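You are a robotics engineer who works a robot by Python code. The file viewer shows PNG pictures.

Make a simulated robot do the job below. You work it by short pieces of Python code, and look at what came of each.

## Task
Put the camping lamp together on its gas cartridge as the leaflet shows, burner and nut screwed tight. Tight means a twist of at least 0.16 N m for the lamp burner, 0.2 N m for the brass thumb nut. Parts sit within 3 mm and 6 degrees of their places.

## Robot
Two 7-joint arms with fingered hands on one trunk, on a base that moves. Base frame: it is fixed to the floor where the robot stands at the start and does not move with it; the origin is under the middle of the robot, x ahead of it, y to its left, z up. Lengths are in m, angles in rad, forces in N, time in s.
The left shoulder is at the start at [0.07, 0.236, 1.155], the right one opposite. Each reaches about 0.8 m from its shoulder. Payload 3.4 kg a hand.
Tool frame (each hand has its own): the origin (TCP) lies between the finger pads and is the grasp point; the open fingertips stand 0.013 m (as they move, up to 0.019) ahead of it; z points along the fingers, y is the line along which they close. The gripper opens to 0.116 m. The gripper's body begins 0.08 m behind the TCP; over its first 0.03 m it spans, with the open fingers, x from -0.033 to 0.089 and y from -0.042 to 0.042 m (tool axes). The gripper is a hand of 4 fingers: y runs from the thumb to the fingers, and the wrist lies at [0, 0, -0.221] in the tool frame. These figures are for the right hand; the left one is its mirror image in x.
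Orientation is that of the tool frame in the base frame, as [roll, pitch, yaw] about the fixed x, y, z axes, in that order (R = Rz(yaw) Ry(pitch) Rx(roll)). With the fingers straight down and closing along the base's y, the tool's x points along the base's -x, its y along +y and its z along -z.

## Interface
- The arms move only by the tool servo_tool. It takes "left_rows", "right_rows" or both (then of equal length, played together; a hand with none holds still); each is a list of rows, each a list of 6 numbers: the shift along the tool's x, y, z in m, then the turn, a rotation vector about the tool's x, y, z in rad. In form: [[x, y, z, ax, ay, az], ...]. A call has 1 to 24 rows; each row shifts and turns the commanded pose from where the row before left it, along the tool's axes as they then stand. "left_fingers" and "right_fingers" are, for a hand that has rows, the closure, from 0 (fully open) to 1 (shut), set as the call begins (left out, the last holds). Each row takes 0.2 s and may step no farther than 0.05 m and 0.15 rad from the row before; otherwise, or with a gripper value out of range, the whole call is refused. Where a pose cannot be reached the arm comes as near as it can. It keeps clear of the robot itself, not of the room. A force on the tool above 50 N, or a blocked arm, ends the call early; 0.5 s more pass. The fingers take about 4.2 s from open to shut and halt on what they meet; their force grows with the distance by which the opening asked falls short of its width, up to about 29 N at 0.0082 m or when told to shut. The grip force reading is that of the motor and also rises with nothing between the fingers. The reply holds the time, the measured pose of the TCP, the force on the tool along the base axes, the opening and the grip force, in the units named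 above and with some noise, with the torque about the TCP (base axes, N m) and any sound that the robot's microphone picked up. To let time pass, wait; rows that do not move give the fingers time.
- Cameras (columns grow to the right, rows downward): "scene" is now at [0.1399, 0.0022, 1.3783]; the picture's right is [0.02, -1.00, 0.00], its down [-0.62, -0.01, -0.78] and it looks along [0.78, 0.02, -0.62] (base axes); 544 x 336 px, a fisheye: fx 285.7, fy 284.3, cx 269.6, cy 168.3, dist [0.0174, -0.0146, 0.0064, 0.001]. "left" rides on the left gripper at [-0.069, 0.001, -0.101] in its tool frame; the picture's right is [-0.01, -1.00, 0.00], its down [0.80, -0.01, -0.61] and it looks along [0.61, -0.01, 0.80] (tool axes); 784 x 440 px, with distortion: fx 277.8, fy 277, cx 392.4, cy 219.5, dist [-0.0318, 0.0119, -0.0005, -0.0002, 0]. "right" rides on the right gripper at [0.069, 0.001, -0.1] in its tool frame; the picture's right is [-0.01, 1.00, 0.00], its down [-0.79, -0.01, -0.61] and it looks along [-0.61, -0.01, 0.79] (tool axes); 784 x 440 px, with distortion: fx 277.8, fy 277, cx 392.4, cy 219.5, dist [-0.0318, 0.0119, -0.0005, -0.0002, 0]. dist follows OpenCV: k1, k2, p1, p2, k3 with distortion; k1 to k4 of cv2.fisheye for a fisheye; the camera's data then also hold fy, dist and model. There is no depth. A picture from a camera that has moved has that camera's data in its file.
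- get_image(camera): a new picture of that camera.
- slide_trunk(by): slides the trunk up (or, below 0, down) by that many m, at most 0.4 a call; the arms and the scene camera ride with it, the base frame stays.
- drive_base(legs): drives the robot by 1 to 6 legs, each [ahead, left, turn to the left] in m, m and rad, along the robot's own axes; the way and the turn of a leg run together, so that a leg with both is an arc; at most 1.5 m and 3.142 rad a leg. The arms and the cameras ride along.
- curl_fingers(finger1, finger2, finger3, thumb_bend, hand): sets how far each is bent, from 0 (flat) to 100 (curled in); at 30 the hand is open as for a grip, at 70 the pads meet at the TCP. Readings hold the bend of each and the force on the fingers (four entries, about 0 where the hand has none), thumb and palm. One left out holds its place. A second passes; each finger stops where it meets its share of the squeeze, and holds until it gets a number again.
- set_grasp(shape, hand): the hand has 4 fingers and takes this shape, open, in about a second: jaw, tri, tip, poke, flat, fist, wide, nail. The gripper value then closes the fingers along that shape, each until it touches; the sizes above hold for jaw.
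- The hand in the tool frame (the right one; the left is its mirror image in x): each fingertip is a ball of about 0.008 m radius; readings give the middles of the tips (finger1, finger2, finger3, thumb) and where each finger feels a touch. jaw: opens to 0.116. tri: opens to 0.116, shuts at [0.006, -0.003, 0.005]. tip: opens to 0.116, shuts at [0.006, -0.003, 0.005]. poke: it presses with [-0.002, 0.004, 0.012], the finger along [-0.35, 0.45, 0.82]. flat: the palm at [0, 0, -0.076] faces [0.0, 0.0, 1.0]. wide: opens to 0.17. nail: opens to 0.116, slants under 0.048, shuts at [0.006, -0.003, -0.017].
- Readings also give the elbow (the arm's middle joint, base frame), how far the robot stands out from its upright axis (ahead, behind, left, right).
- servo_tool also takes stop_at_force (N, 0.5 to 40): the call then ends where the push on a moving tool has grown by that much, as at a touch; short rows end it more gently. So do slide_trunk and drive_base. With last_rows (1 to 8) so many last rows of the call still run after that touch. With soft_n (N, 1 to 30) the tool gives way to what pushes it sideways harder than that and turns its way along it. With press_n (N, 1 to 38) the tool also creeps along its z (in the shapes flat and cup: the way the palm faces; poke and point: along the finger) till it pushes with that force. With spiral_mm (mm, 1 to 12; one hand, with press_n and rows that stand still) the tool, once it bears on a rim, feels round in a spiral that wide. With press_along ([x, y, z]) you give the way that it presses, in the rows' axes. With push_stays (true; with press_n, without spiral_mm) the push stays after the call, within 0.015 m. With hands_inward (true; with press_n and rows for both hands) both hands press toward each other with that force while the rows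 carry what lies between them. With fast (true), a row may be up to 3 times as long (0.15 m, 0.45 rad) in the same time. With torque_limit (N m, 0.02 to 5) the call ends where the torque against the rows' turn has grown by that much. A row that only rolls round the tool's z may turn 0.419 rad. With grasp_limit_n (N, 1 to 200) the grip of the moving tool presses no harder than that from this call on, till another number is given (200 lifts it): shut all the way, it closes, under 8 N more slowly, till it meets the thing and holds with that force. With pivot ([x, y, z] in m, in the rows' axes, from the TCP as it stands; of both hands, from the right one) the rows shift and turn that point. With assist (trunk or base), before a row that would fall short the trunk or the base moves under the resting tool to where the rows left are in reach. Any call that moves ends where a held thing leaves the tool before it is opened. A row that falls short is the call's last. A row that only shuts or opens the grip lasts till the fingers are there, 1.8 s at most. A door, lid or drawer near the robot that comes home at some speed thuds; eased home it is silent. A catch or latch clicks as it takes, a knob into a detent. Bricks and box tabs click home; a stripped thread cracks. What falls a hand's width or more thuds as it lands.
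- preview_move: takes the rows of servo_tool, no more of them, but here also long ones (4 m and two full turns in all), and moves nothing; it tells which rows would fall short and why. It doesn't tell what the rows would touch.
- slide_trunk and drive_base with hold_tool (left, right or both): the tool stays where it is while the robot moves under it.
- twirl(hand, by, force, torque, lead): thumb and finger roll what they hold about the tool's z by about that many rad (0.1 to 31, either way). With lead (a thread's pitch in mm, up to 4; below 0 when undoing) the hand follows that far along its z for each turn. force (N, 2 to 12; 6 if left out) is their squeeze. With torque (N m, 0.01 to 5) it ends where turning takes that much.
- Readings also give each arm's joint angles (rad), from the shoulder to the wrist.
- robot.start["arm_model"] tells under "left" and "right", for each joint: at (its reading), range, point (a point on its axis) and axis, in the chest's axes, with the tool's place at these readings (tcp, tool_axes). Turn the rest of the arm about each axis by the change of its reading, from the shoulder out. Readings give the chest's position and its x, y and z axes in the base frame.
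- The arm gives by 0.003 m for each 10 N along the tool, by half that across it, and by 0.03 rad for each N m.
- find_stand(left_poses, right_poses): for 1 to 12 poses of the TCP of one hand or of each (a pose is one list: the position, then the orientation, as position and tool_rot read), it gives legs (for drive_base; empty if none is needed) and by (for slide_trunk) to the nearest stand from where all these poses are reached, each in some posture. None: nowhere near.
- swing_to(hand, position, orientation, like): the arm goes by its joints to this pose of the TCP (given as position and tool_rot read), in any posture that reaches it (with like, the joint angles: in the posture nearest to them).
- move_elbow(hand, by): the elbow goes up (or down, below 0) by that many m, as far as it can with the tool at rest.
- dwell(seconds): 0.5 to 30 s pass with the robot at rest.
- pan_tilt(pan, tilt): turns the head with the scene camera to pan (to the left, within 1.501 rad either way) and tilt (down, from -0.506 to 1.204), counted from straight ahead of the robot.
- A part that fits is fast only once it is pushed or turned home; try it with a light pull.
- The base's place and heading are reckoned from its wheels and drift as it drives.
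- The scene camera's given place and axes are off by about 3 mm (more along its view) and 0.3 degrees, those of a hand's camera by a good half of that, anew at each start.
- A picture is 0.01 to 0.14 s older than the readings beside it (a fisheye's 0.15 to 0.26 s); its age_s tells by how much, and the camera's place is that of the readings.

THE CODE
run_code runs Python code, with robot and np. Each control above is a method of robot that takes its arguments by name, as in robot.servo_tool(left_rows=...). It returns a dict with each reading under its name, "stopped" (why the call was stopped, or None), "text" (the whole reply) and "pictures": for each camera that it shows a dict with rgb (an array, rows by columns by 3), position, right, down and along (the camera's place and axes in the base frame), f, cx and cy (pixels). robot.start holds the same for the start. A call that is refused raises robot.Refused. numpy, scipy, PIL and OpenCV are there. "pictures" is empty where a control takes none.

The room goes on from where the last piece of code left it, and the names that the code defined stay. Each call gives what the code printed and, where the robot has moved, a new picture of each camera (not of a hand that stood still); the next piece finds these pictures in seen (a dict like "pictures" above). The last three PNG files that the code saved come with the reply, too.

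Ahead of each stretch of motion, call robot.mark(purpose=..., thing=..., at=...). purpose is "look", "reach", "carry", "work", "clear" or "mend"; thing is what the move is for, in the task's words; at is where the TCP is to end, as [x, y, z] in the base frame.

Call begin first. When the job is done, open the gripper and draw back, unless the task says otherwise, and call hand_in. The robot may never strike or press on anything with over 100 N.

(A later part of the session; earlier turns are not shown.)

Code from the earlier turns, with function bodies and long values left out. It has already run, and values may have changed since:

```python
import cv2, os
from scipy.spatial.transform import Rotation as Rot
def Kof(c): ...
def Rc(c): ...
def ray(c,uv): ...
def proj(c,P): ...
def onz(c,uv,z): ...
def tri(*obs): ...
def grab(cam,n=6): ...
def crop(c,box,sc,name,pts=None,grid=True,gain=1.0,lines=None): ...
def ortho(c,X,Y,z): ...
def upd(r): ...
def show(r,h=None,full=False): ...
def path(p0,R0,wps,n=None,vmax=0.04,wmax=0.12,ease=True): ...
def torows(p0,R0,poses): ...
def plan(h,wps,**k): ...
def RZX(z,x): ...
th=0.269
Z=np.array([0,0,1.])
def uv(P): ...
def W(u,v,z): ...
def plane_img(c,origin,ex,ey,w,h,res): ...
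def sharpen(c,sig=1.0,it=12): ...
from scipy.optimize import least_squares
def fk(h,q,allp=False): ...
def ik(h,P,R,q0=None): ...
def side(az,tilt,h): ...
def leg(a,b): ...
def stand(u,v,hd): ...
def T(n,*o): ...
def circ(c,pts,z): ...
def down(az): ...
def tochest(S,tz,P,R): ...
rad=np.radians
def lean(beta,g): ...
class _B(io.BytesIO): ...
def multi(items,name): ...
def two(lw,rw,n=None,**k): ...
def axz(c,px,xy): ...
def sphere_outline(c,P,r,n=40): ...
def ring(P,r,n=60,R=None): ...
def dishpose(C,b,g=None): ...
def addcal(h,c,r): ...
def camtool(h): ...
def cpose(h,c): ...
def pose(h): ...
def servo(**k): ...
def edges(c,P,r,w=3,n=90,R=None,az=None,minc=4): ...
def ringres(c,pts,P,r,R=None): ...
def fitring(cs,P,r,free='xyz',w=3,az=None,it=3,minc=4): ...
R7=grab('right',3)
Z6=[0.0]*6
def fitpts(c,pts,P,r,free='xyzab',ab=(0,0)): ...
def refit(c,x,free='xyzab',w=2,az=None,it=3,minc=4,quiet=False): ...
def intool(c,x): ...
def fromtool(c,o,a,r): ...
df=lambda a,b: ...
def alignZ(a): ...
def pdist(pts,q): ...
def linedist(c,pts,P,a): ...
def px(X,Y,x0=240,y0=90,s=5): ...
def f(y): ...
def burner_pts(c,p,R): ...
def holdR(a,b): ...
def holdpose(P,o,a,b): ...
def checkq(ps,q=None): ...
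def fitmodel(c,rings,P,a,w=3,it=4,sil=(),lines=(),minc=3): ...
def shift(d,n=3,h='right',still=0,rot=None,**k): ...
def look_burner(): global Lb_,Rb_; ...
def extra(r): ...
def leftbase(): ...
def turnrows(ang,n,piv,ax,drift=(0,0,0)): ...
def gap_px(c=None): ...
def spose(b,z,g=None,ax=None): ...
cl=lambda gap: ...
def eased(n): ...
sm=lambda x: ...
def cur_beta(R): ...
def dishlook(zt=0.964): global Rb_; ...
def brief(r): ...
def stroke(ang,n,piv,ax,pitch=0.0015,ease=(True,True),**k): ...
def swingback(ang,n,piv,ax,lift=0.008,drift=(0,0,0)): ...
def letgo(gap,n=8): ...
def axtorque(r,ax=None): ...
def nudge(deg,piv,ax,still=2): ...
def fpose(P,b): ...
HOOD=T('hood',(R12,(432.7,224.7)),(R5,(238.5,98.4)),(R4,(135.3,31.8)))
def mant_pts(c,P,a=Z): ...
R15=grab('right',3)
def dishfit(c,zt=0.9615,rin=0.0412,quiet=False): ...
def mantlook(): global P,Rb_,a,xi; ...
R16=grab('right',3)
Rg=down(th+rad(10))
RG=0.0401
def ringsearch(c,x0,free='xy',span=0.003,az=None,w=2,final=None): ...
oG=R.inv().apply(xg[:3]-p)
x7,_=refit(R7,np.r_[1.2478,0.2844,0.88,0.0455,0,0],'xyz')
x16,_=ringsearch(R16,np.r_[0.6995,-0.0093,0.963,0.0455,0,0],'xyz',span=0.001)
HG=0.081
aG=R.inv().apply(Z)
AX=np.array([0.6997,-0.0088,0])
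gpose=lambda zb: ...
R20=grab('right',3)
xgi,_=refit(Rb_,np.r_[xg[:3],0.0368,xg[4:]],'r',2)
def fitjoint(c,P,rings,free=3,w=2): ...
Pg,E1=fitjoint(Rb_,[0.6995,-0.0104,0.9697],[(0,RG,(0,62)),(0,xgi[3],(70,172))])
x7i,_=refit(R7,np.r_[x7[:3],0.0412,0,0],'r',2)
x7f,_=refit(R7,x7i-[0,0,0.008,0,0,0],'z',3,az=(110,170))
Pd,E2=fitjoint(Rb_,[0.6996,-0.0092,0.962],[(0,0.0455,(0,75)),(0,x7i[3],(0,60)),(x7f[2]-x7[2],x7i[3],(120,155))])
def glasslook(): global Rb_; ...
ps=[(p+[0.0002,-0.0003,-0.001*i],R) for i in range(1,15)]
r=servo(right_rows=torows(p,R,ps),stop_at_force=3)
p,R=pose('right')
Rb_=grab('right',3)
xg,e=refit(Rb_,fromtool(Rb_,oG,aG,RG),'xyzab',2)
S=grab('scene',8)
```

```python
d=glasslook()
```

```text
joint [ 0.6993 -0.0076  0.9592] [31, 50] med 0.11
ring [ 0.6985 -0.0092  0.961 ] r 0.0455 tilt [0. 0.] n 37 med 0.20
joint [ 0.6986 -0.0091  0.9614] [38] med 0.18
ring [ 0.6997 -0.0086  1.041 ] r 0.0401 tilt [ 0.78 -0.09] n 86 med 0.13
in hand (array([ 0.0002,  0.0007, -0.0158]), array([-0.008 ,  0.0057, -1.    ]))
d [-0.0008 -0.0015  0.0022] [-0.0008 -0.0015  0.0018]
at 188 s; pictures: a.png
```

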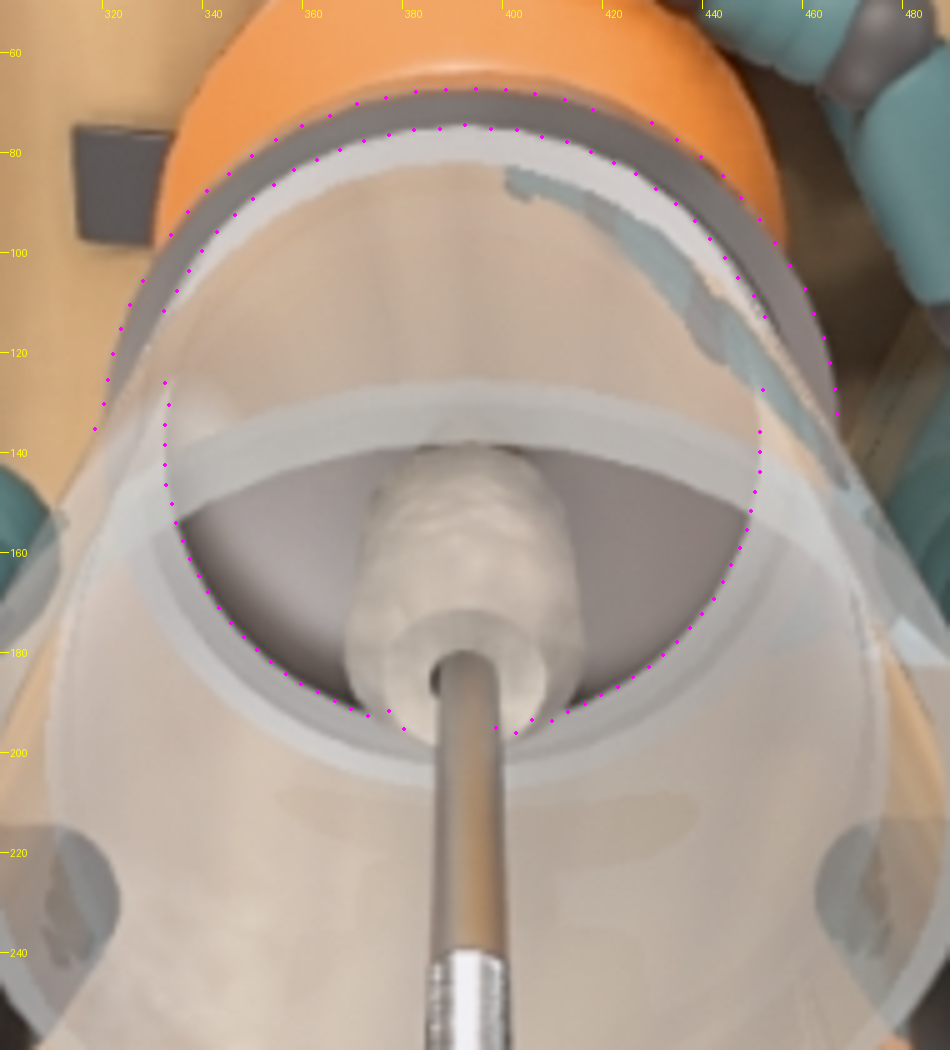

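```python
r=shift([-0.0008,-0.0013,0.0003],2,still=3); brief(r); d=glasslook()
if np.linalg.norm(d[:2])<0.001:
    p,R=pose('right'); ps=[(p+[d[0]*0.5,d[1]*0.5,-0.001*i],R) for i in range(1,13)]
    r=servo(right_rows=torows(p,R,ps),stop_at_force=3.5); brief(r); p,R=pose('right'); print('bottom',p+R.apply(oG-HG*aG))
    Rb_=grab('right',3);S=grab('scene',8); multi([(Rb_,(300,50,490,320),4,dict(gain=1.3)),(S,(160,160,225,240),10)],'b.png')
```

```text
t 188.7 None | R F [-0.05, 0.15, -1.55] T [0.0, 0.04, -0.01] ff [5.4, 4.3, 5.1, 0.1, 4.7] | L F [-0.83, -0.2, 0.13] T [0.07, 0.01, -0.03] q [1.628, 0.272, -1.587, 1.361, -1.524, 1.58, 1.484] []
joint [ 0.7002 -0.0105  0.9594] [31, 48] med 0.20
ring [ 0.7004 -0.0104  0.961 ] r 0.0455 tilt [0. 0.] n 35 med 0.19
joint [ 0.7004 -0.0104  0.9603] [39] med 0.10
ring [ 0.701  -0.011   1.0411] r 0.0401 tilt [0.44 0.29] n 86 med 0.11
in hand (array([ 0.0005,  0.0007, -0.0156]), array([ 0.0005,  0.005 , -1.    ]))
d [0.0002 0.0001 0.001 ] [0.0002 0.0001 0.0016]
t 191.8 stopped in row 12 (right hand): the force on the tool changed by as much as was asked; the commanded pose now lies on the row's line, as far along as the tool got | R F [-0.5, 0.6, 0.2] T [-0.07, -0.03, 0.03] ff [5.5, 4.2, 5.0, 0.0, 4.7] | L F [-1.2, -0.1, 0.4] T [0.1, 0.1, -0.02] q [1.614, 0.272, -1.593, 1.36, -1.532, 1.566, 1.48] []
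bottom [ 0.7007 -0.0088  0.9522]
at 192 s; pictures: scene, right, a.png, b.png
```

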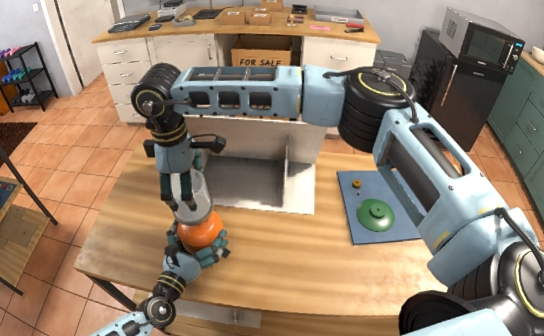

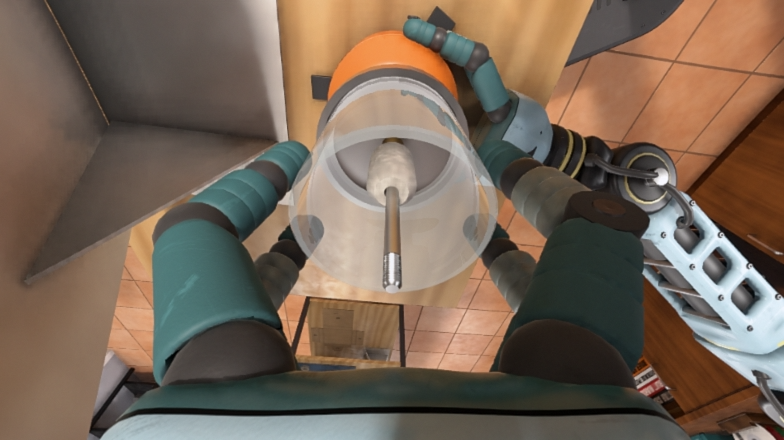

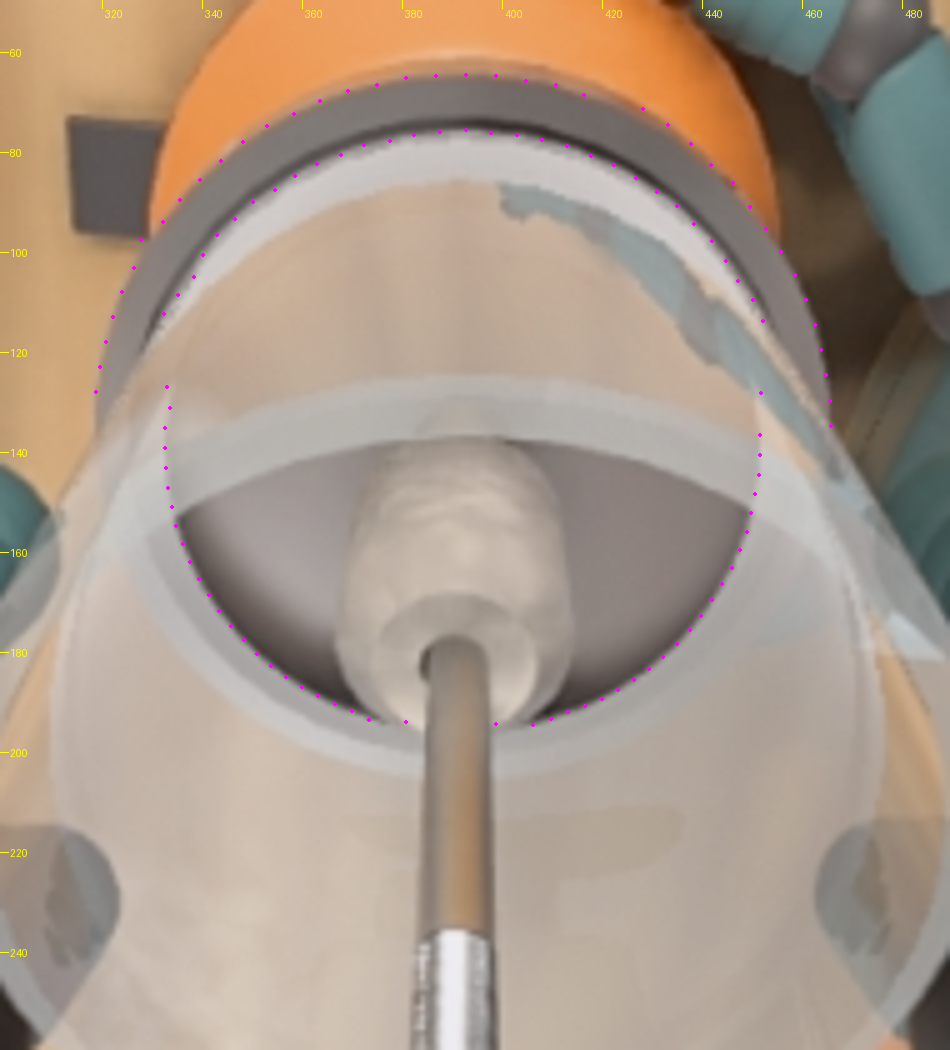

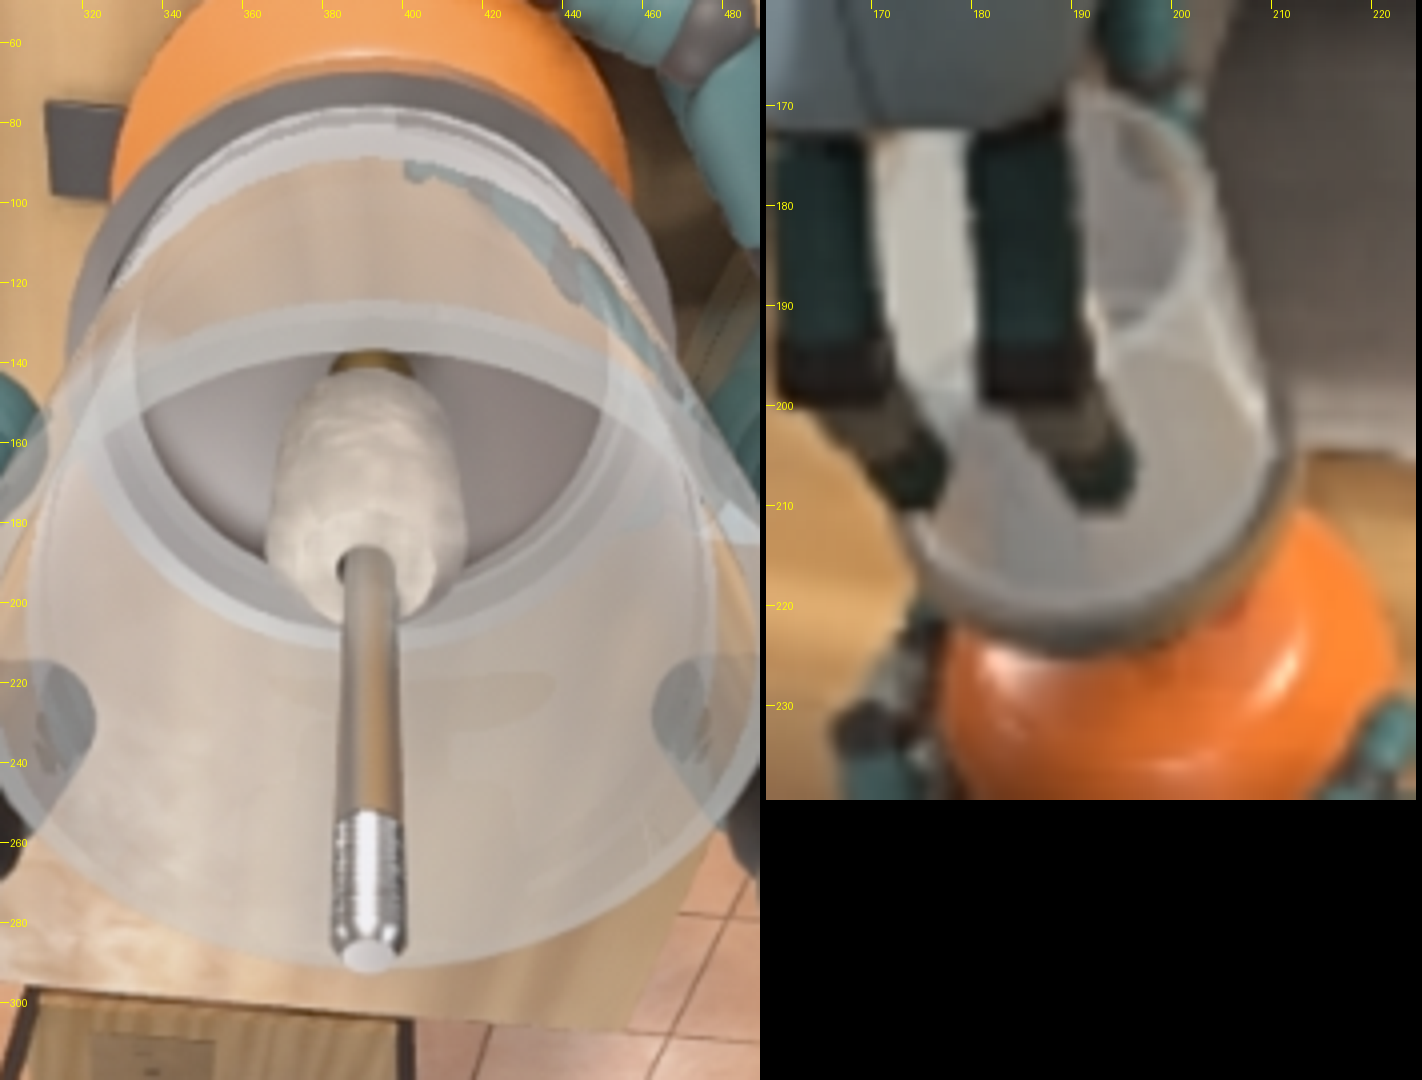

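```python
robot.mark(purpose="clear",thing="glass",at=W(0.44,0.165,1.035).tolist())
r=letgo(0.108,7); assert max(r['right_finger forces'])<0.5
R21=grab('right',3); xg,e=refit(R21,fromtool(R21,oG,aG,RG),'xyzab',3); xo,eo=ringsearch(R21,np.r_[AX[:2],0.961,0.0455,0,0],'xy',span=0.002,az=(0,80),final='xyz'); print(xg[:3]-xo[:3])
assert abs(xg[2]-xo[2]-0.073)<0.003 and np.hypot(*xg[4:])<0.02
p,R=pose('right'); e=np.array([np.cos(th+rad(10)),np.sin(th+rad(10)),0])
wps=[(p+0.09*e+[0,0,0.015],R),(W(0.62,0.185,1.005),R),(np.r_[HOOD[:2],0.905],Rg)]
rows=plan('right',wps,n=17); t=robot.preview_move(right_rows=rows)['text']; assert t.startswith('every'),t
robot.mark(purpose="reach",thing="hood",at=[float(HOOD[0]),float(HOOD[1]),0.856])
r=servo(right_rows=rows); brief(r)
R22=grab('right',4)
crop(R22,(290,60,500,250),6,'a.png',gain=1.3,pts=np.vstack([proj(R22,ring(HOOD,0.0215,24)),proj(R22,ring(HOOD,0.0034,8)),proj(R22,ring(HOOD-[0,0,0.0255],0.055,30))]))
```

```text
open 194.1 0.1074 [0.0, 0.1, 0.0, 0.1, 0.0, 0.0] [-0.18, -0.09, 0.02] [0.01, 0.02, 0.0]
ring [ 0.7007 -0.0097  1.0324] r 0.0401 tilt [-0.16  0.15] n 86 med 0.21
ring [ 0.7003 -0.0095  0.9603] r 0.0455 tilt [0. 0.] n 39 med 0.10
[ 0.0004 -0.0002  0.0722]
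t 198.4 None | R F [-0.5, 0.1, -0.1] T [0.0, -0.01, 0.01] ff [0.0, 0.1, 0.1, 0.0, 0.1] | L F [-1.4, -1.6, -0.2] T [0.08, -0.01, 0.08] q [1.347, 1.559, -1.663, 1.81, -1.648, 1.26, 0.648] []
at 198 s; pictures: scene, right, a.png
```

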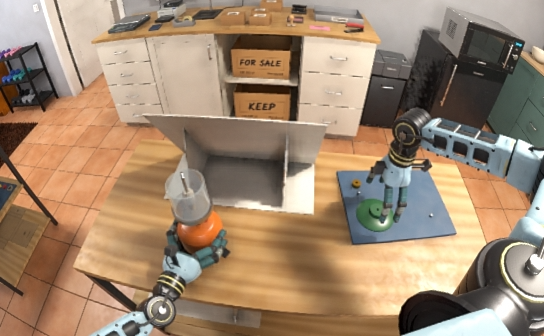

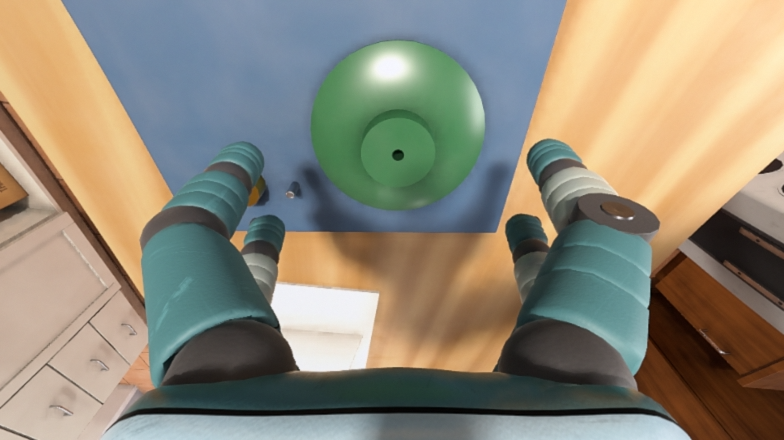

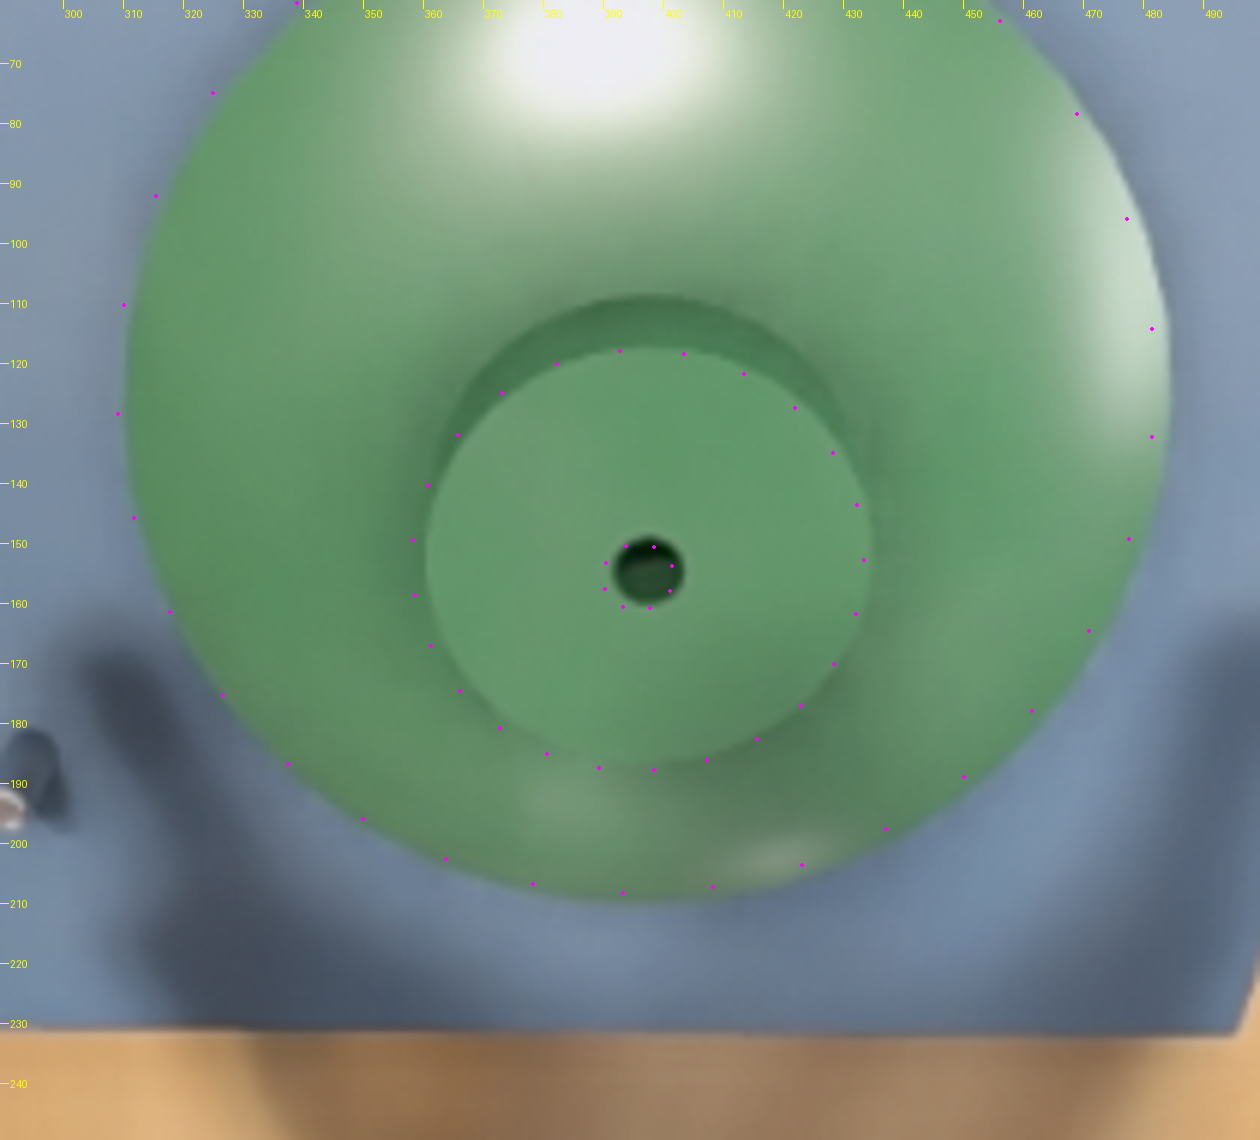

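```python
H1=onz(R22,(397.5,154.5),0.8552); xh,_=refit(R22,np.r_[H1,0.0035,0,0],'xyr',2)
xk,_=refit(R22,np.r_[xh[:3],0.0215,0,0],'r',2,minc=2); xk2,_=refit(R22,xk-[0,0,0.012,0,0,0],'z',3,az=(0,50),minc=2)
xr,_=refit(R22,np.r_[xh[:2],0.831,0.055,0,0],'zr',3,az=(40,180))
HR=[(0,xh[3],(0,180)),(0,xk[3],(0,60)),(xr[2]-xh[2],xr[3],(40,180))]
Hc=xh[:3].copy()
r=servo(right_rows=plan('right',[(np.r_[Hc[:2],0.8585],Rg)],n=11)+[Z6]*2,right_fingers=cl(0.045),grasp_limit_n=5); brief(r); print(r['right_finger_gap'],r['right_fingertips'])
R23=grab('right',3); p,R=cpose('right',R23)
x_,e=ringsearch(R23,np.r_[Hc[:2],xr[2],xr[3],0,0],'xyz'); P,a,E=fitmodel(R23,HR,x_[:3]-[0,0,HR[2][0]],Z,w=2); print(R.inv().apply(P-p))
crop(R23,(270,50,520,290),4,'a.png',gain=1.3,pts=np.vstack([k for k in E if len(k)]))
```

```text
ring [1.0863 0.2282 0.8552] r 0.0034 tilt [0. 0.] n 90 med 0.01
ring [1.0863 0.2282 0.8552] r 0.0212 tilt [0. 0.] n 90 med 0.10
ring [1.0863 0.2282 0.839 ] r 0.0212 tilt [0. 0.] n 25 med 0.19
ring [1.0863 0.2282 0.8338] r 0.0544 tilt [0. 0.] n 70 med 0.10
t 201.1 None | R F [-0.49, 0.18, 0.18] T [0.01, 0.02, -0.01] ff [0.1, 0.0, 0.0, 0.0, 0.2] | L F [-2.02, -1.38, -0.38] T [0.11, 0.0, 0.02] q [1.267, 1.513, -1.709, 1.761, -1.679, 1.143, 0.663] []
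0.0434 [[0.0188, 0.0308, 0.0053], [-0.0178, 0.0307, 0.005], [-0.0193, -0.0319, 0.0046], [0.0195, -0.0302, 0.0049]]
ring [1.0858 0.2271 0.8354] r 0.0544 tilt [0. 0.] n 75 med 0.20
model [1.0859 0.2271 0.8568] tilt [0.08 0.04] [90, 30, 60] med 0.10
[-0.001  -0.0011  0.0047]
at 201 s; pictures: scene, right, a.png
```

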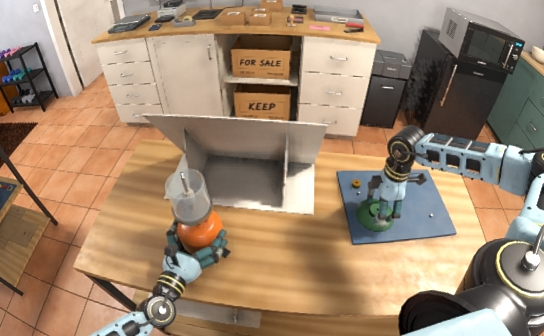

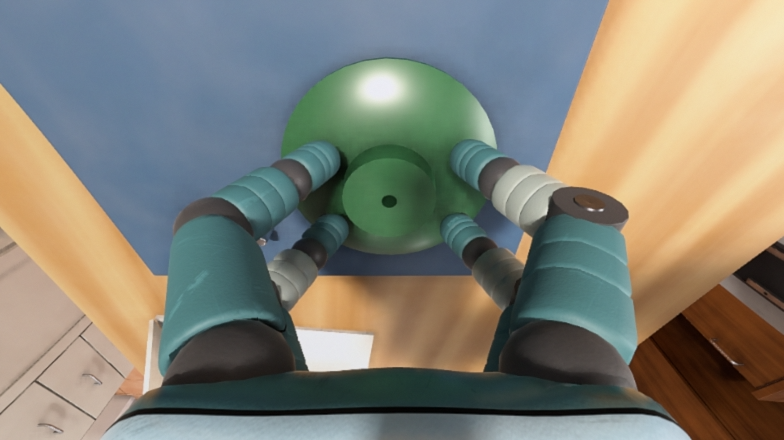

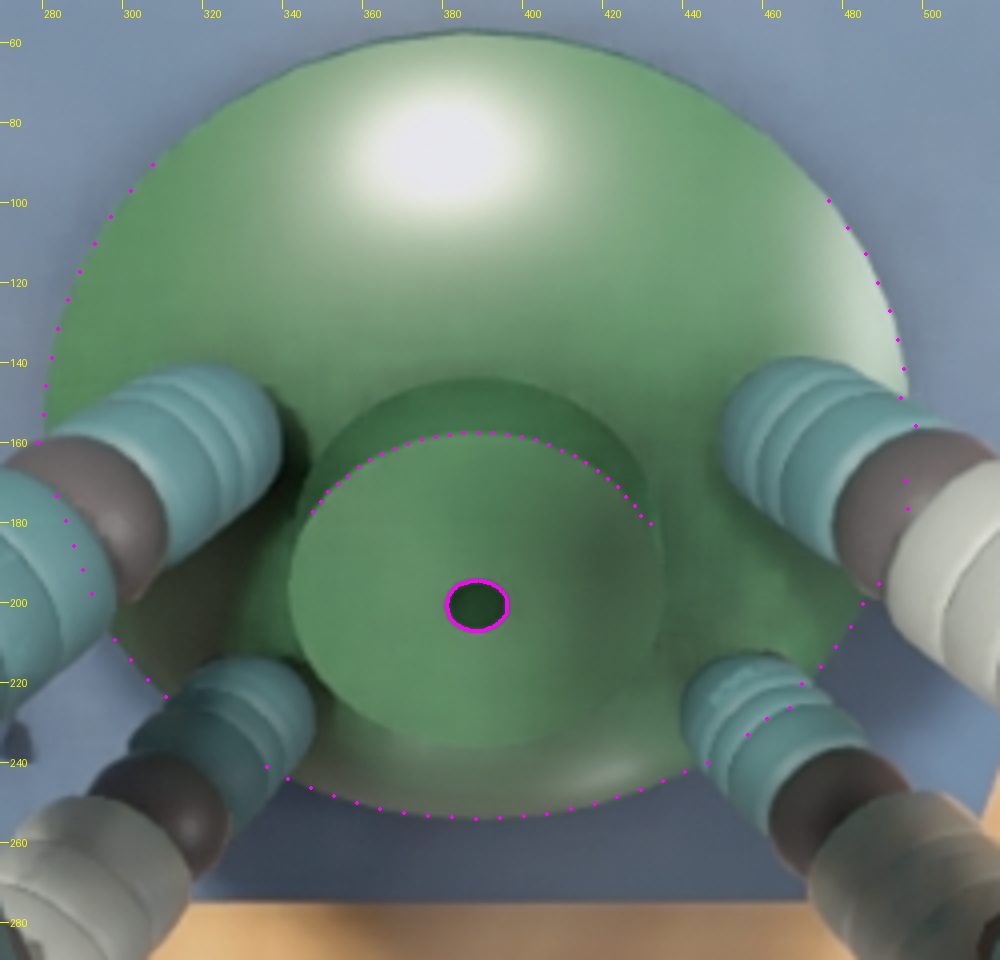

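```python
r=servo(right_rows=[[-0.0003,-0.0005,0.0017,0,0,0]]*3+[Z6]*2); brief(r)
R23=grab('right',2); p,R=cpose('right',R23)
x_,e=ringsearch(R23,x_,'xyz'); P,a,E=fitmodel(R23,HR,x_[:3]-[0,0,HR[2][0]],Z,w=2); o=R.inv().apply(P-p); print(o)
assert -0.0025<o[2]<0.0012 and np.linalg.norm(o[:2]-[0,0.0006])<0.0025
r=servo(right_rows=[Z6]*8,right_fingers=1.0,grasp_limit_n=5); brief(r); print(r['right_finger_gap'],r['right_grip_force'],r['right_fingertips'],r.get('right_touch'))
R24=grab('right',3); p,R=cpose('right',R24); x_,e=ringsearch(R24,x_,'xyz'); P,a,E=fitmodel(R24,HR,x_[:3]-[0,0,HR[2][0]],Z,w=2); oH=R.inv().apply(P-p); aH=R.inv().apply(a); print(oH,aH)
crop(R24,(270,50,520,290),4,'a.png',gain=1.3,pts=np.vstack([k for k in E if len(k)]))
```

```text
t 202.5 None | R F [0.32, 0.16, 2.43] T [0.02, -0.01, 0.01] ff [0.1, 1.0, 0.1, 0.0, 1.3] | L F [-2.16, -1.46, -0.12] T [0.14, 0.06, 0.07] q [1.26, 1.499, -1.712, 1.742, -1.677, 1.131, 0.66] []
ring [1.0859 0.2283 0.8339] r 0.0544 tilt [0. 0.] n 75 med 0.11
model [1.086  0.2284 0.8553] tilt [0.07 0.05] [90, 29, 58] med 0.10
[-0.0002  0.0016  0.0005]
t 205.3 None | R F [0.06, 0.07, 2.81] T [-0.03, 0.0, 0.06] ff [4.2, 6.7, 4.2, 0.0, 7.1] | L F [-2.09, -1.28, -0.1] T [0.08, 0.05, 0.04] q [1.26, 1.499, -1.712, 1.744, -1.677, 1.133, 0.658] []
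0.0216 4.6 [[0.0197, 0.0174, 0.0041], [-0.0188, 0.0194, 0.0056], [-0.0196, -0.0196, 0.004], [0.0189, -0.0181, 0.0054]] [[0.0145, 0.0153, 0.0042], [-0.0157, 0.016, 0.0069], [-0.0141, -0.0172, 0.0042], [0.0157, -0.0139, 0.0066]]
ring [1.0863 0.2283 0.834 ] r 0.0544 tilt [0. 0.] n 74 med 0.20
model [1.0864 0.2283 0.8554] tilt [0.12 0.05] [90, 28, 54] med 0.10
[0.0001 0.0017 0.0005] [ 0.0025  0.0028 -1.    ]
at 205 s; pictures: scene, right, a.png
```

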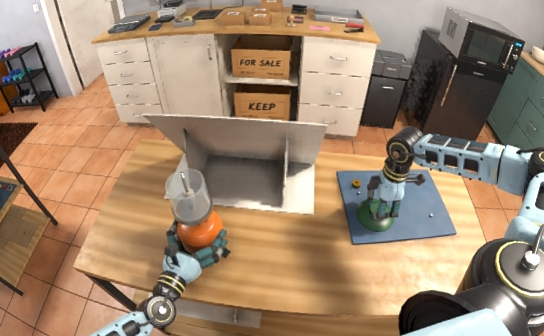

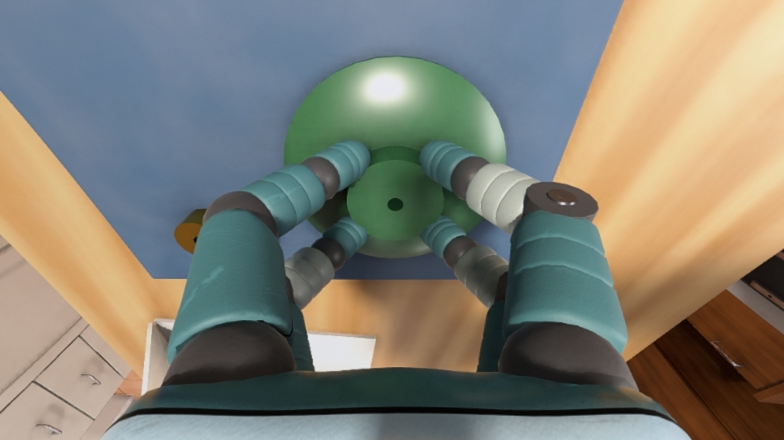

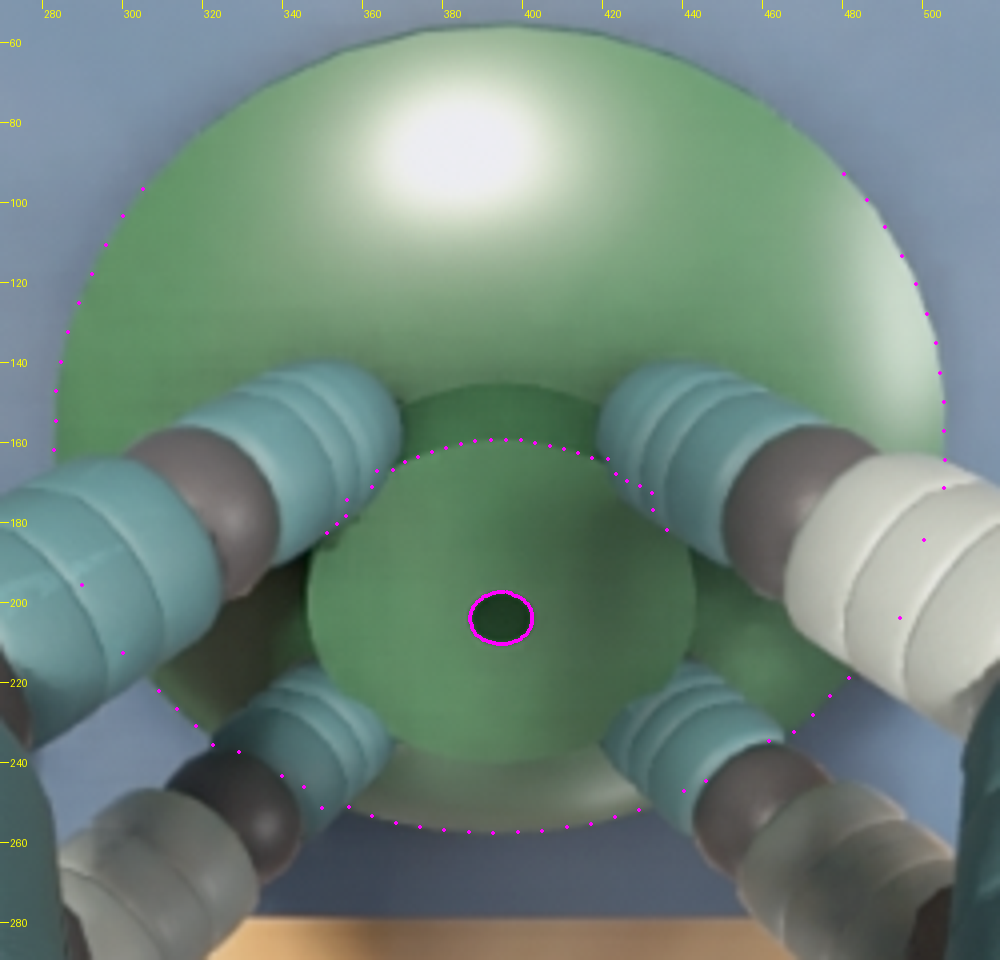

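```python
def cartfit(c,az=(0,48)):
    best=None
    for dx in (-0.002,0,0.002):
      for dy in (-0.002,0,0.002):
        try:
            x,e=refit(c,np.r_[AX[0]+dx,AX[1]+dy,0.875,0.0546,0,0],'xy',2,az=az,quiet=True); n=(np.abs(ringres(c,e,x[:3],x[3]))<0.4).sum()
            if best is None or n>best[0]: best=(n,x,e)
        except Exception: pass
    return best[1],best[2]
for c,tip in ((R15,(393.3,107.3)),(R20,(387.8,247.5)),(R21,None)):
    xc,e=cartfit(c); xo,eo=ringsearch(c,np.r_[AX[:2],0.961,0.0455,0,0],'xy',span=0.002,az=(0,80)); print('  dish-cart',xo[:2]-xc[:2],len(e), None if tip is None else onz(c,tip,1.063)[:2]-xo[:2])
AX=np.array([0.7000,-0.0092,0])
p,R=pose('right'); hpose=lambda zt:(AX+[0,0,zt]-Rg.apply(oH),Rg)
wps=[(p+[0,0,0.045],R),(W(0.70,0.20,1.02),Rg),(W(0.53,0.155,1.11),Rg),hpose(1.107)]
rows=plan('right',wps,n=20); t=robot.preview_move(right_rows=rows)['text']; assert t.startswith('every'),t
robot.mark(purpose="carry",thing="hood",at=hpose(1.056)[0].tolist())
r=servo(right_rows=rows+[[0,0,0.005,0,0,0]]*3+[[0,0,0.002,0,0,0]]); brief(r)
def hoodlook():
    global Rb_,P,a
    Rb_=grab('right',3); p,R=cpose('right',Rb_)
    P,a,E=fitmodel(Rb_,HR,p+R.apply(oH),R.apply(aH),w=2.5); xc,e=cartfit(Rb_)
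    print('in hand',R.inv().apply(P-p),'cart',xc[:2],len(e)); d=np.r_[xc[:2],1.063]-(P-0.012*a); print('d',d)
    S=grab('scene',8)
    multi([(Rb_,(270,10,520,270),4,dict(pts=np.vstack([e]+[k for k in E if len(k)]))),(S,(140,125,220,240),8)],'a.png'); return d
d=hoodlook()
```

```text
ring [ 0.6997 -0.0083  0.961 ] r 0.0455 tilt [0. 0.] n 39 med 0.10
  dish-cart [ 0.0005 -0.0006] 24 [0.0004 0.0004]
ring [ 0.6993 -0.0094  0.961 ] r 0.0455 tilt [0. 0.] n 39 med 0.20
  dish-cart [ 0.0001 -0.0008] 17 [0.0008 0.0002]
ring [ 0.7004 -0.0095  0.961 ] r 0.0455 tilt [0. 0.] n 38 med 0.19
  dish-cart [-0.0003 -0.0007] 18 None
t 211.6 None | R F [0.0, 1.0, -1.7] T [0.01, 0.01, -0.02] ff [4.3, 5.9, 4.2, 0.0, 6.2] | L F [1.3, 0.3, 0.2] T [0.09, 0.03, 0.07] q [1.669, 0.241, -1.445, 1.304, -1.524, 1.742, 1.463] []
model [ 0.6992 -0.0089  1.0872] tilt [-0.1  -0.15] [90, 26, 52] med 0.10
in hand [0.     0.0015 0.0004] cart [ 0.702  -0.0082] 20
d [ 0.0029  0.0006 -0.0122]
at 212 s; pictures: scene, right, a.png
```

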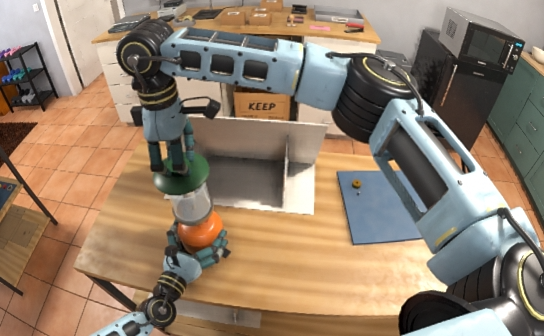

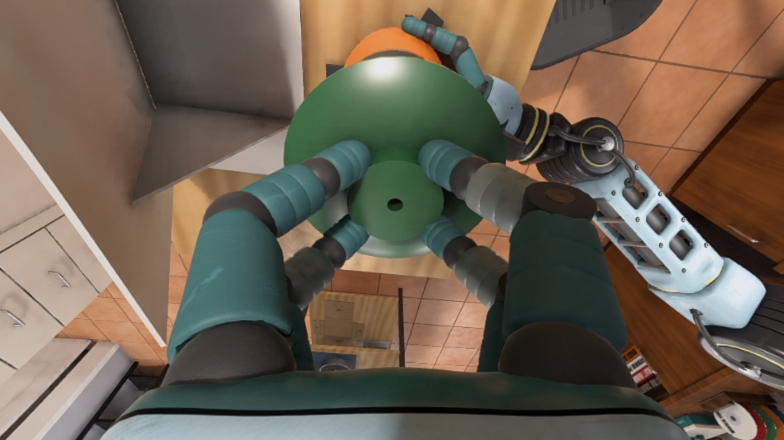

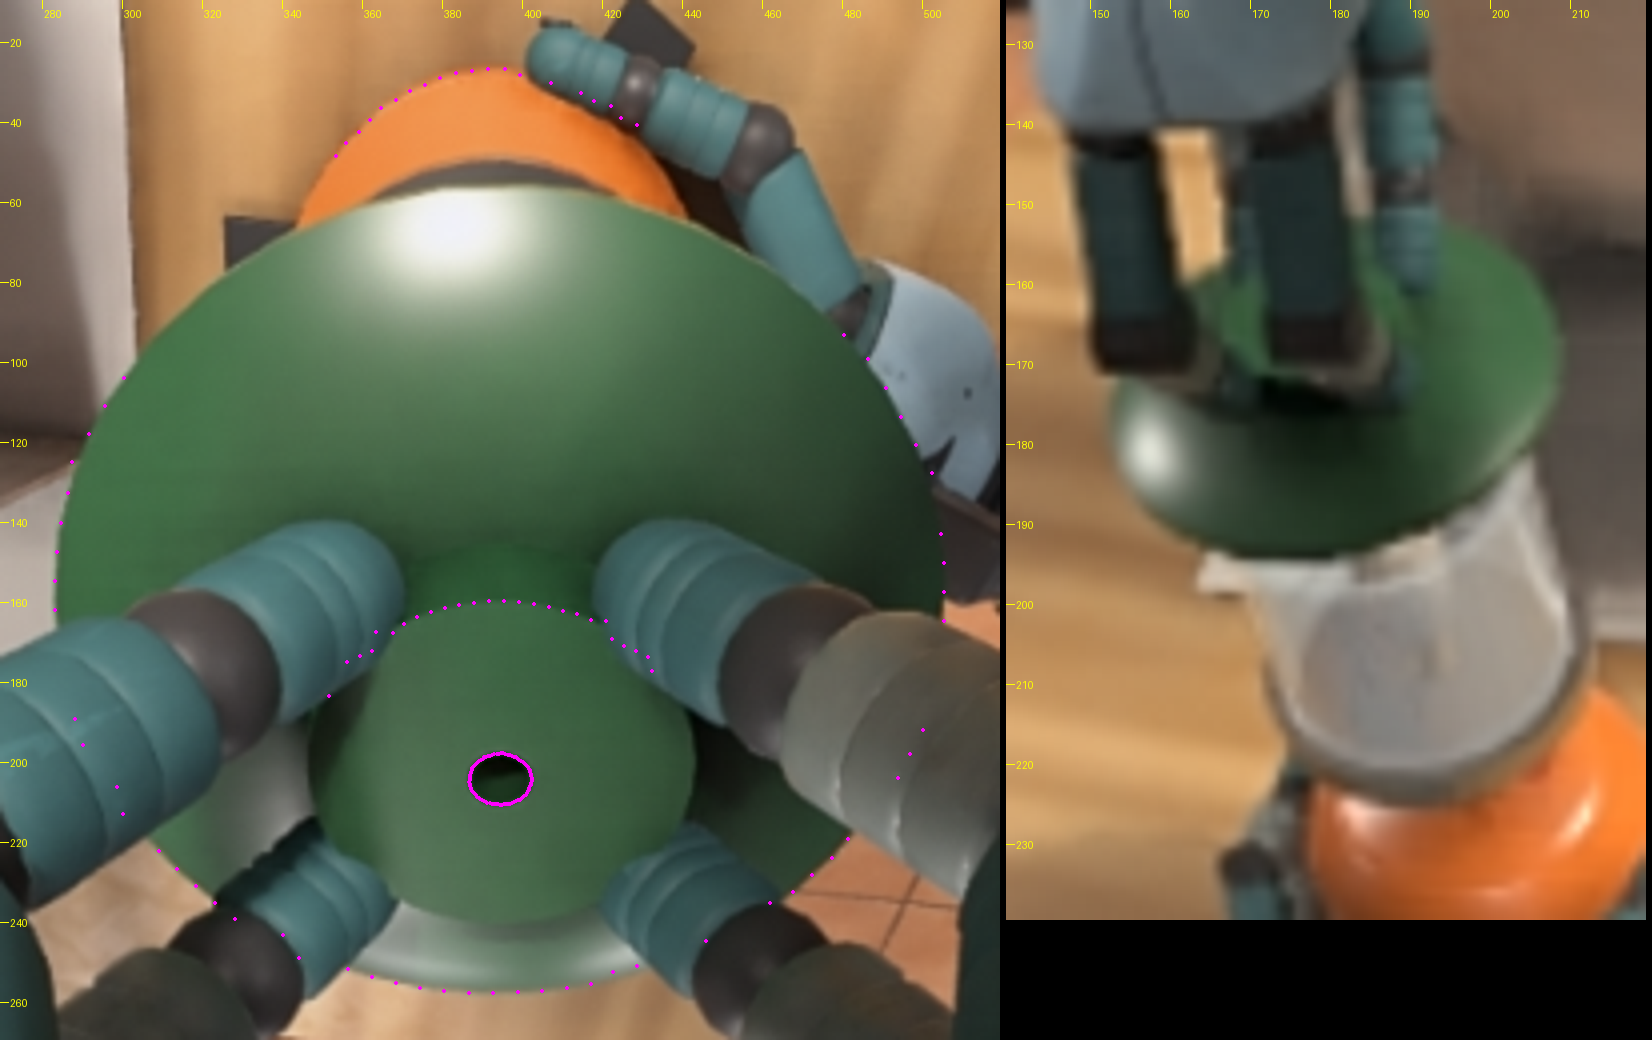

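```python
def register(ref,c,dbg=None):
    Hh,Ww=c['rgb'].shape[:2]; uu,vv=np.meshgrid(np.arange(Ww),np.arange(Hh)); D=ray(c,np.c_[uu.ravel(),vv.ravel()]); o=c['position']
    def prep(a):
        g=cv2.cvtColor(a,cv2.COLOR_RGB2GRAY).astype(np.float32); g=np.log(g+10); return cv2.GaussianBlur(g,(0,0),0.7)-cv2.GaussianBlur(g,(0,0),4)
    g=prep(c['rgb']); X3=[];q2=[];lab=[]
    for li,z in enumerate((0.0,0.821)):
        Pw=o+D*((z-o[2])/D[:,2])[:,None]; q=proj(ref,Pw).astype(np.float32)
        w=prep(cv2.remap(ref['rgb'],q[:,0].reshape(Hh,Ww),q[:,1].reshape(Hh,Ww),cv2.INTER_CUBIC))
        pts=cv2.goodFeaturesToTrack(w,1500,0.0003,7,blockSize=7).reshape(-1,2).astype(int); h=9;sr=4
        for x,y in pts:
            if not(h+sr<x<Ww-h-sr-1 and h+sr<y<360): continue
            t_=uv(onz(c,(x,y),0.821)); ontab=(0<t_[0]<1.1 and 0.0<t_[1]<0.5)
            if ontab!=(li==1): continue
            m=cv2.matchTemplate(g[y-h-sr:y+h+sr+1,x-h-sr:x+h+sr+1],w[y-h:y+h+1,x-h:x+h+1],cv2.TM_CCOEFF_NORMED); j,i=np.unravel_index(m.argmax(),m.shape)
            if m[j,i]<0.85 or i in(0,2*sr) or j in(0,2*sr): continue
            gx=(m[j,i+1]-m[j,i-1])/2; gy=(m[j+1,i]-m[j-1,i])/2; Hs=np.array([[m[j,i+1]+m[j,i-1]-2*m[j,i],0],[0,m[j+1,i]+m[j-1,i]-2*m[j,i]]]); Hs[0,1]=Hs[1,0]=(m[j+1,i+1]+m[j-1,i-1]-m[j+1,i-1]-m[j-1,i+1])/4
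            if np.linalg.eigvalsh(-Hs)[0]<0.02: continue
            dd=-np.linalg.solve(Hs,[gx,gy]); X3.append(Pw[y*Ww+x]); q2.append([x+i-sr+dd[0],y+j-sr+dd[1]]); lab.append(li)
    X3=np.array(X3);q2=np.array(q2);lab=np.array(lab)
    def cam(y):
        k=dict(c); Q=Rot.from_rotvec(y[3:]); k['position']=c['position']+y[:3]
        for n in('right','down','along'): k[n]=Q.apply(c[n])
        return k
    s=least_squares(lambda y:np.r_[(proj(cam(y),X3)-q2).ravel(),y[:3]*50,y[3:]*20],np.zeros(6),x_scale=[.001]*3+[.003]*3,loss='cauchy',f_scale=0.3)
    e=np.linalg.norm(s.fun[:-6].reshape(-1,2),axis=1); k=cam(s.x)
    if dbg: print('reg',s.x.round(4),'inl',[(int(((e<0.5)&(lab==i)).sum()),int((lab==i).sum())) for i in(0,1)])
    return lambda Pref: c['position']+Rc(c)@(Rc(k).T@(np.array(Pref)-k['position']))
REFS=[(R15,onz(R15,(393.3,107.3),1.063)),(R20,onz(R20,(387.8,247.5),1.0625))]
for ref,tip in REFS: print(tip,register(ref,Rb_,True)(tip))
print('check',register(R15,R20,True)(REFS[0][1]),REFS[1][1]); print('hole',P-0.012*a)
```

```text
reg [ 0.0012  0.0006 -0.0014  0.     -0.0011  0.0006] inl [(63, 126), (1, 12)]
[ 0.7001 -0.0079  1.063 ] [ 0.6987 -0.0085  1.0645]
reg [-0.001  -0.0025  0.0023  0.0004  0.0016  0.0007] inl [(37, 78), (4, 29)]
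[ 0.6996 -0.0093  1.0625] [ 0.7007 -0.0068  1.0601]
reg [-0.0003  0.0006  0.0006  0.0017 -0.0036  0.0003] inl [(36, 66), (2, 8)]
check [ 0.7002 -0.0086  1.0626] [ 0.6996 -0.0093  1.0625]
hole [ 0.6992 -0.0088  1.0752]
at 212 s; pictures: none, as the robot has not moved
```

```python
def register(ref,c,dbg=None,mask=None):
    Hh,Ww=c['rgb'].shape[:2]; uu,vv=np.meshgrid(np.arange(Ww),np.arange(Hh)); Dc=ray(c,np.c_[uu.ravel(),vv.ravel()])@Rc(c)
    def prep(a):
        g=np.log(a.astype(np.float32)+10); return cv2.GaussianBlur(g,(0,0),0.9)-cv2.GaussianBlur(g,(0,0),4)
    g=prep(c['rgb'])
    def cam(y):
        k=dict(c); Q=Rot.from_rotvec(y[3:]); k['position']=c['position']+y[:3]
        for n in('right','down','along'): k[n]=Q.apply(c[n])
        return k
    y=np.zeros(6); h=6
    for it in range(5):
        k=cam(y); D=Dc@Rc(k).T; o=k['position']; X3=[];q2=[];Wt=[];lab=[]
        Pt=(o+D*((0.821-o[2])/D[:,2])[:,None]).reshape(Hh,Ww,3)
        for li,z in enumerate((0.0,0.8215,0.876)):
            Pw=o+D*((z-o[2])/D[:,2])[:,None]; q=proj(ref,Pw).astype(np.float32); Pw=Pw.reshape(Hh,Ww,3)
            w=prep(cv2.remap(ref['rgb'],q[:,0].reshape(Hh,Ww),q[:,1].reshape(Hh,Ww),cv2.INTER_CUBIC)); gy,gx=np.gradient((w+g)/2,axis=(0,1))
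            for yy in range(h+2,345,7):
              for xx in range(h+2,Ww-h-2,7):
                t_=uv(Pt[yy,xx]); rr=np.linalg.norm(Pw[yy,xx,:2]-AX[:2]); rt=np.linalg.norm(Pt[yy,xx,:2]-AX[:2])
                if li==0 and not(t_[1]<-0.03): continue
                if li==1 and not(-0.01<t_[1]<0.29 and t_[0]>-0.01 and rt>0.07): continue
                if li==2 and not(0.049<rr<0.061 and xx<398 and yy<70): continue
                sl=(slice(yy-h,yy+h+1),slice(xx-h,xx+h+1)); A=w[sl].ravel();B=g[sl].ravel()
                if A.std()<0.006 or np.corrcoef(A,B)[0,1]<(0.5 if it<2 else 0.9): continue
                J=np.c_[gx[sl].ravel(),gy[sl].ravel()]; Hs=J.T@J; dd=np.linalg.solve(Hs+0.01*np.trace(Hs)*np.eye(2),J.T@(A*B.std()/A.std()-B))
                ev,Vv=np.linalg.eigh(Hs/np.trace(Hs)); X3.append(Pw[yy,xx]); q2.append([xx+dd[0],yy+dd[1]]); Wt.append((Vv*np.sqrt(np.maximum(ev-0.03,0))).T); lab.append(li)
        X3=np.array(X3);q2=np.array(q2);Wt=np.array(Wt);lab=np.array(lab)
        s=least_squares(lambda y:np.r_[np.einsum('nij,nj->ni',Wt,proj(cam(y),X3)-q2).ravel(),y[:3]*50,y[3:]*20],y,x_scale=[.001]*3+[.003]*3,loss='cauchy',f_scale=1.0 if it<2 else 0.3); y=s.x
    e=np.linalg.norm(s.fun[:-6].reshape(-1,2),axis=1); k=cam(y)
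    if dbg: print('reg',y.round(4),'inl',[(int(((e<0.4)&(lab==i)).sum()),int((lab==i).sum())) for i in(0,1,2)])
    return lambda Pref: c['position']+Rc(c)@(Rc(k).T@(np.array(Pref)-k['position']))
for ref,tip in REFS: print(tip,register(ref,Rb_,True)(tip))
print('check',register(R15,R20,True)(REFS[0][1]),REFS[1][1]); print('hole',P-0.012*a)
```

```text
reg [ 0.0007 -0.0003  0.0005  0.0009 -0.0014  0.0005] inl [(385, 407), (61, 73), (0, 0)]
[ 0.7001 -0.0079  1.063 ] [ 0.6992 -0.0078  1.0626]
reg [-0.0004 -0.0012  0.0001 -0.0006  0.0016  0.001 ] inl [(438, 457), (130, 148), (5, 7)]
[ 0.6996 -0.0093  1.0625] [ 0.7002 -0.008   1.0623]
reg [-0.0007  0.0007 -0.0002  0.0013 -0.0037  0.0004] inl [(356, 362), (87, 115), (0, 0)]
check [ 0.7005 -0.0087  1.0634] [ 0.6996 -0.0093  1.0625]
hole [ 0.6992 -0.0088  1.0752]
at 212 s; pictures: none, as the robot has not moved
```

```python
xo,eo=ringsearch(Rb_,np.r_[AX[:2],0.961,0.0455,0,0],'xy',span=0.002,az=(0,24))
crop(Rb_,(320,15,460,80),10,'a.png',pts=np.vstack([eo,proj(Rb_,ring([0.6993,-0.0075,0.875],0.0546,60))]))
```

```text
ring [ 0.7005 -0.0079  0.961 ] r 0.0455 tilt [0. 0.] n 12 med 0.11
at 212 s; pictures: a.png
```

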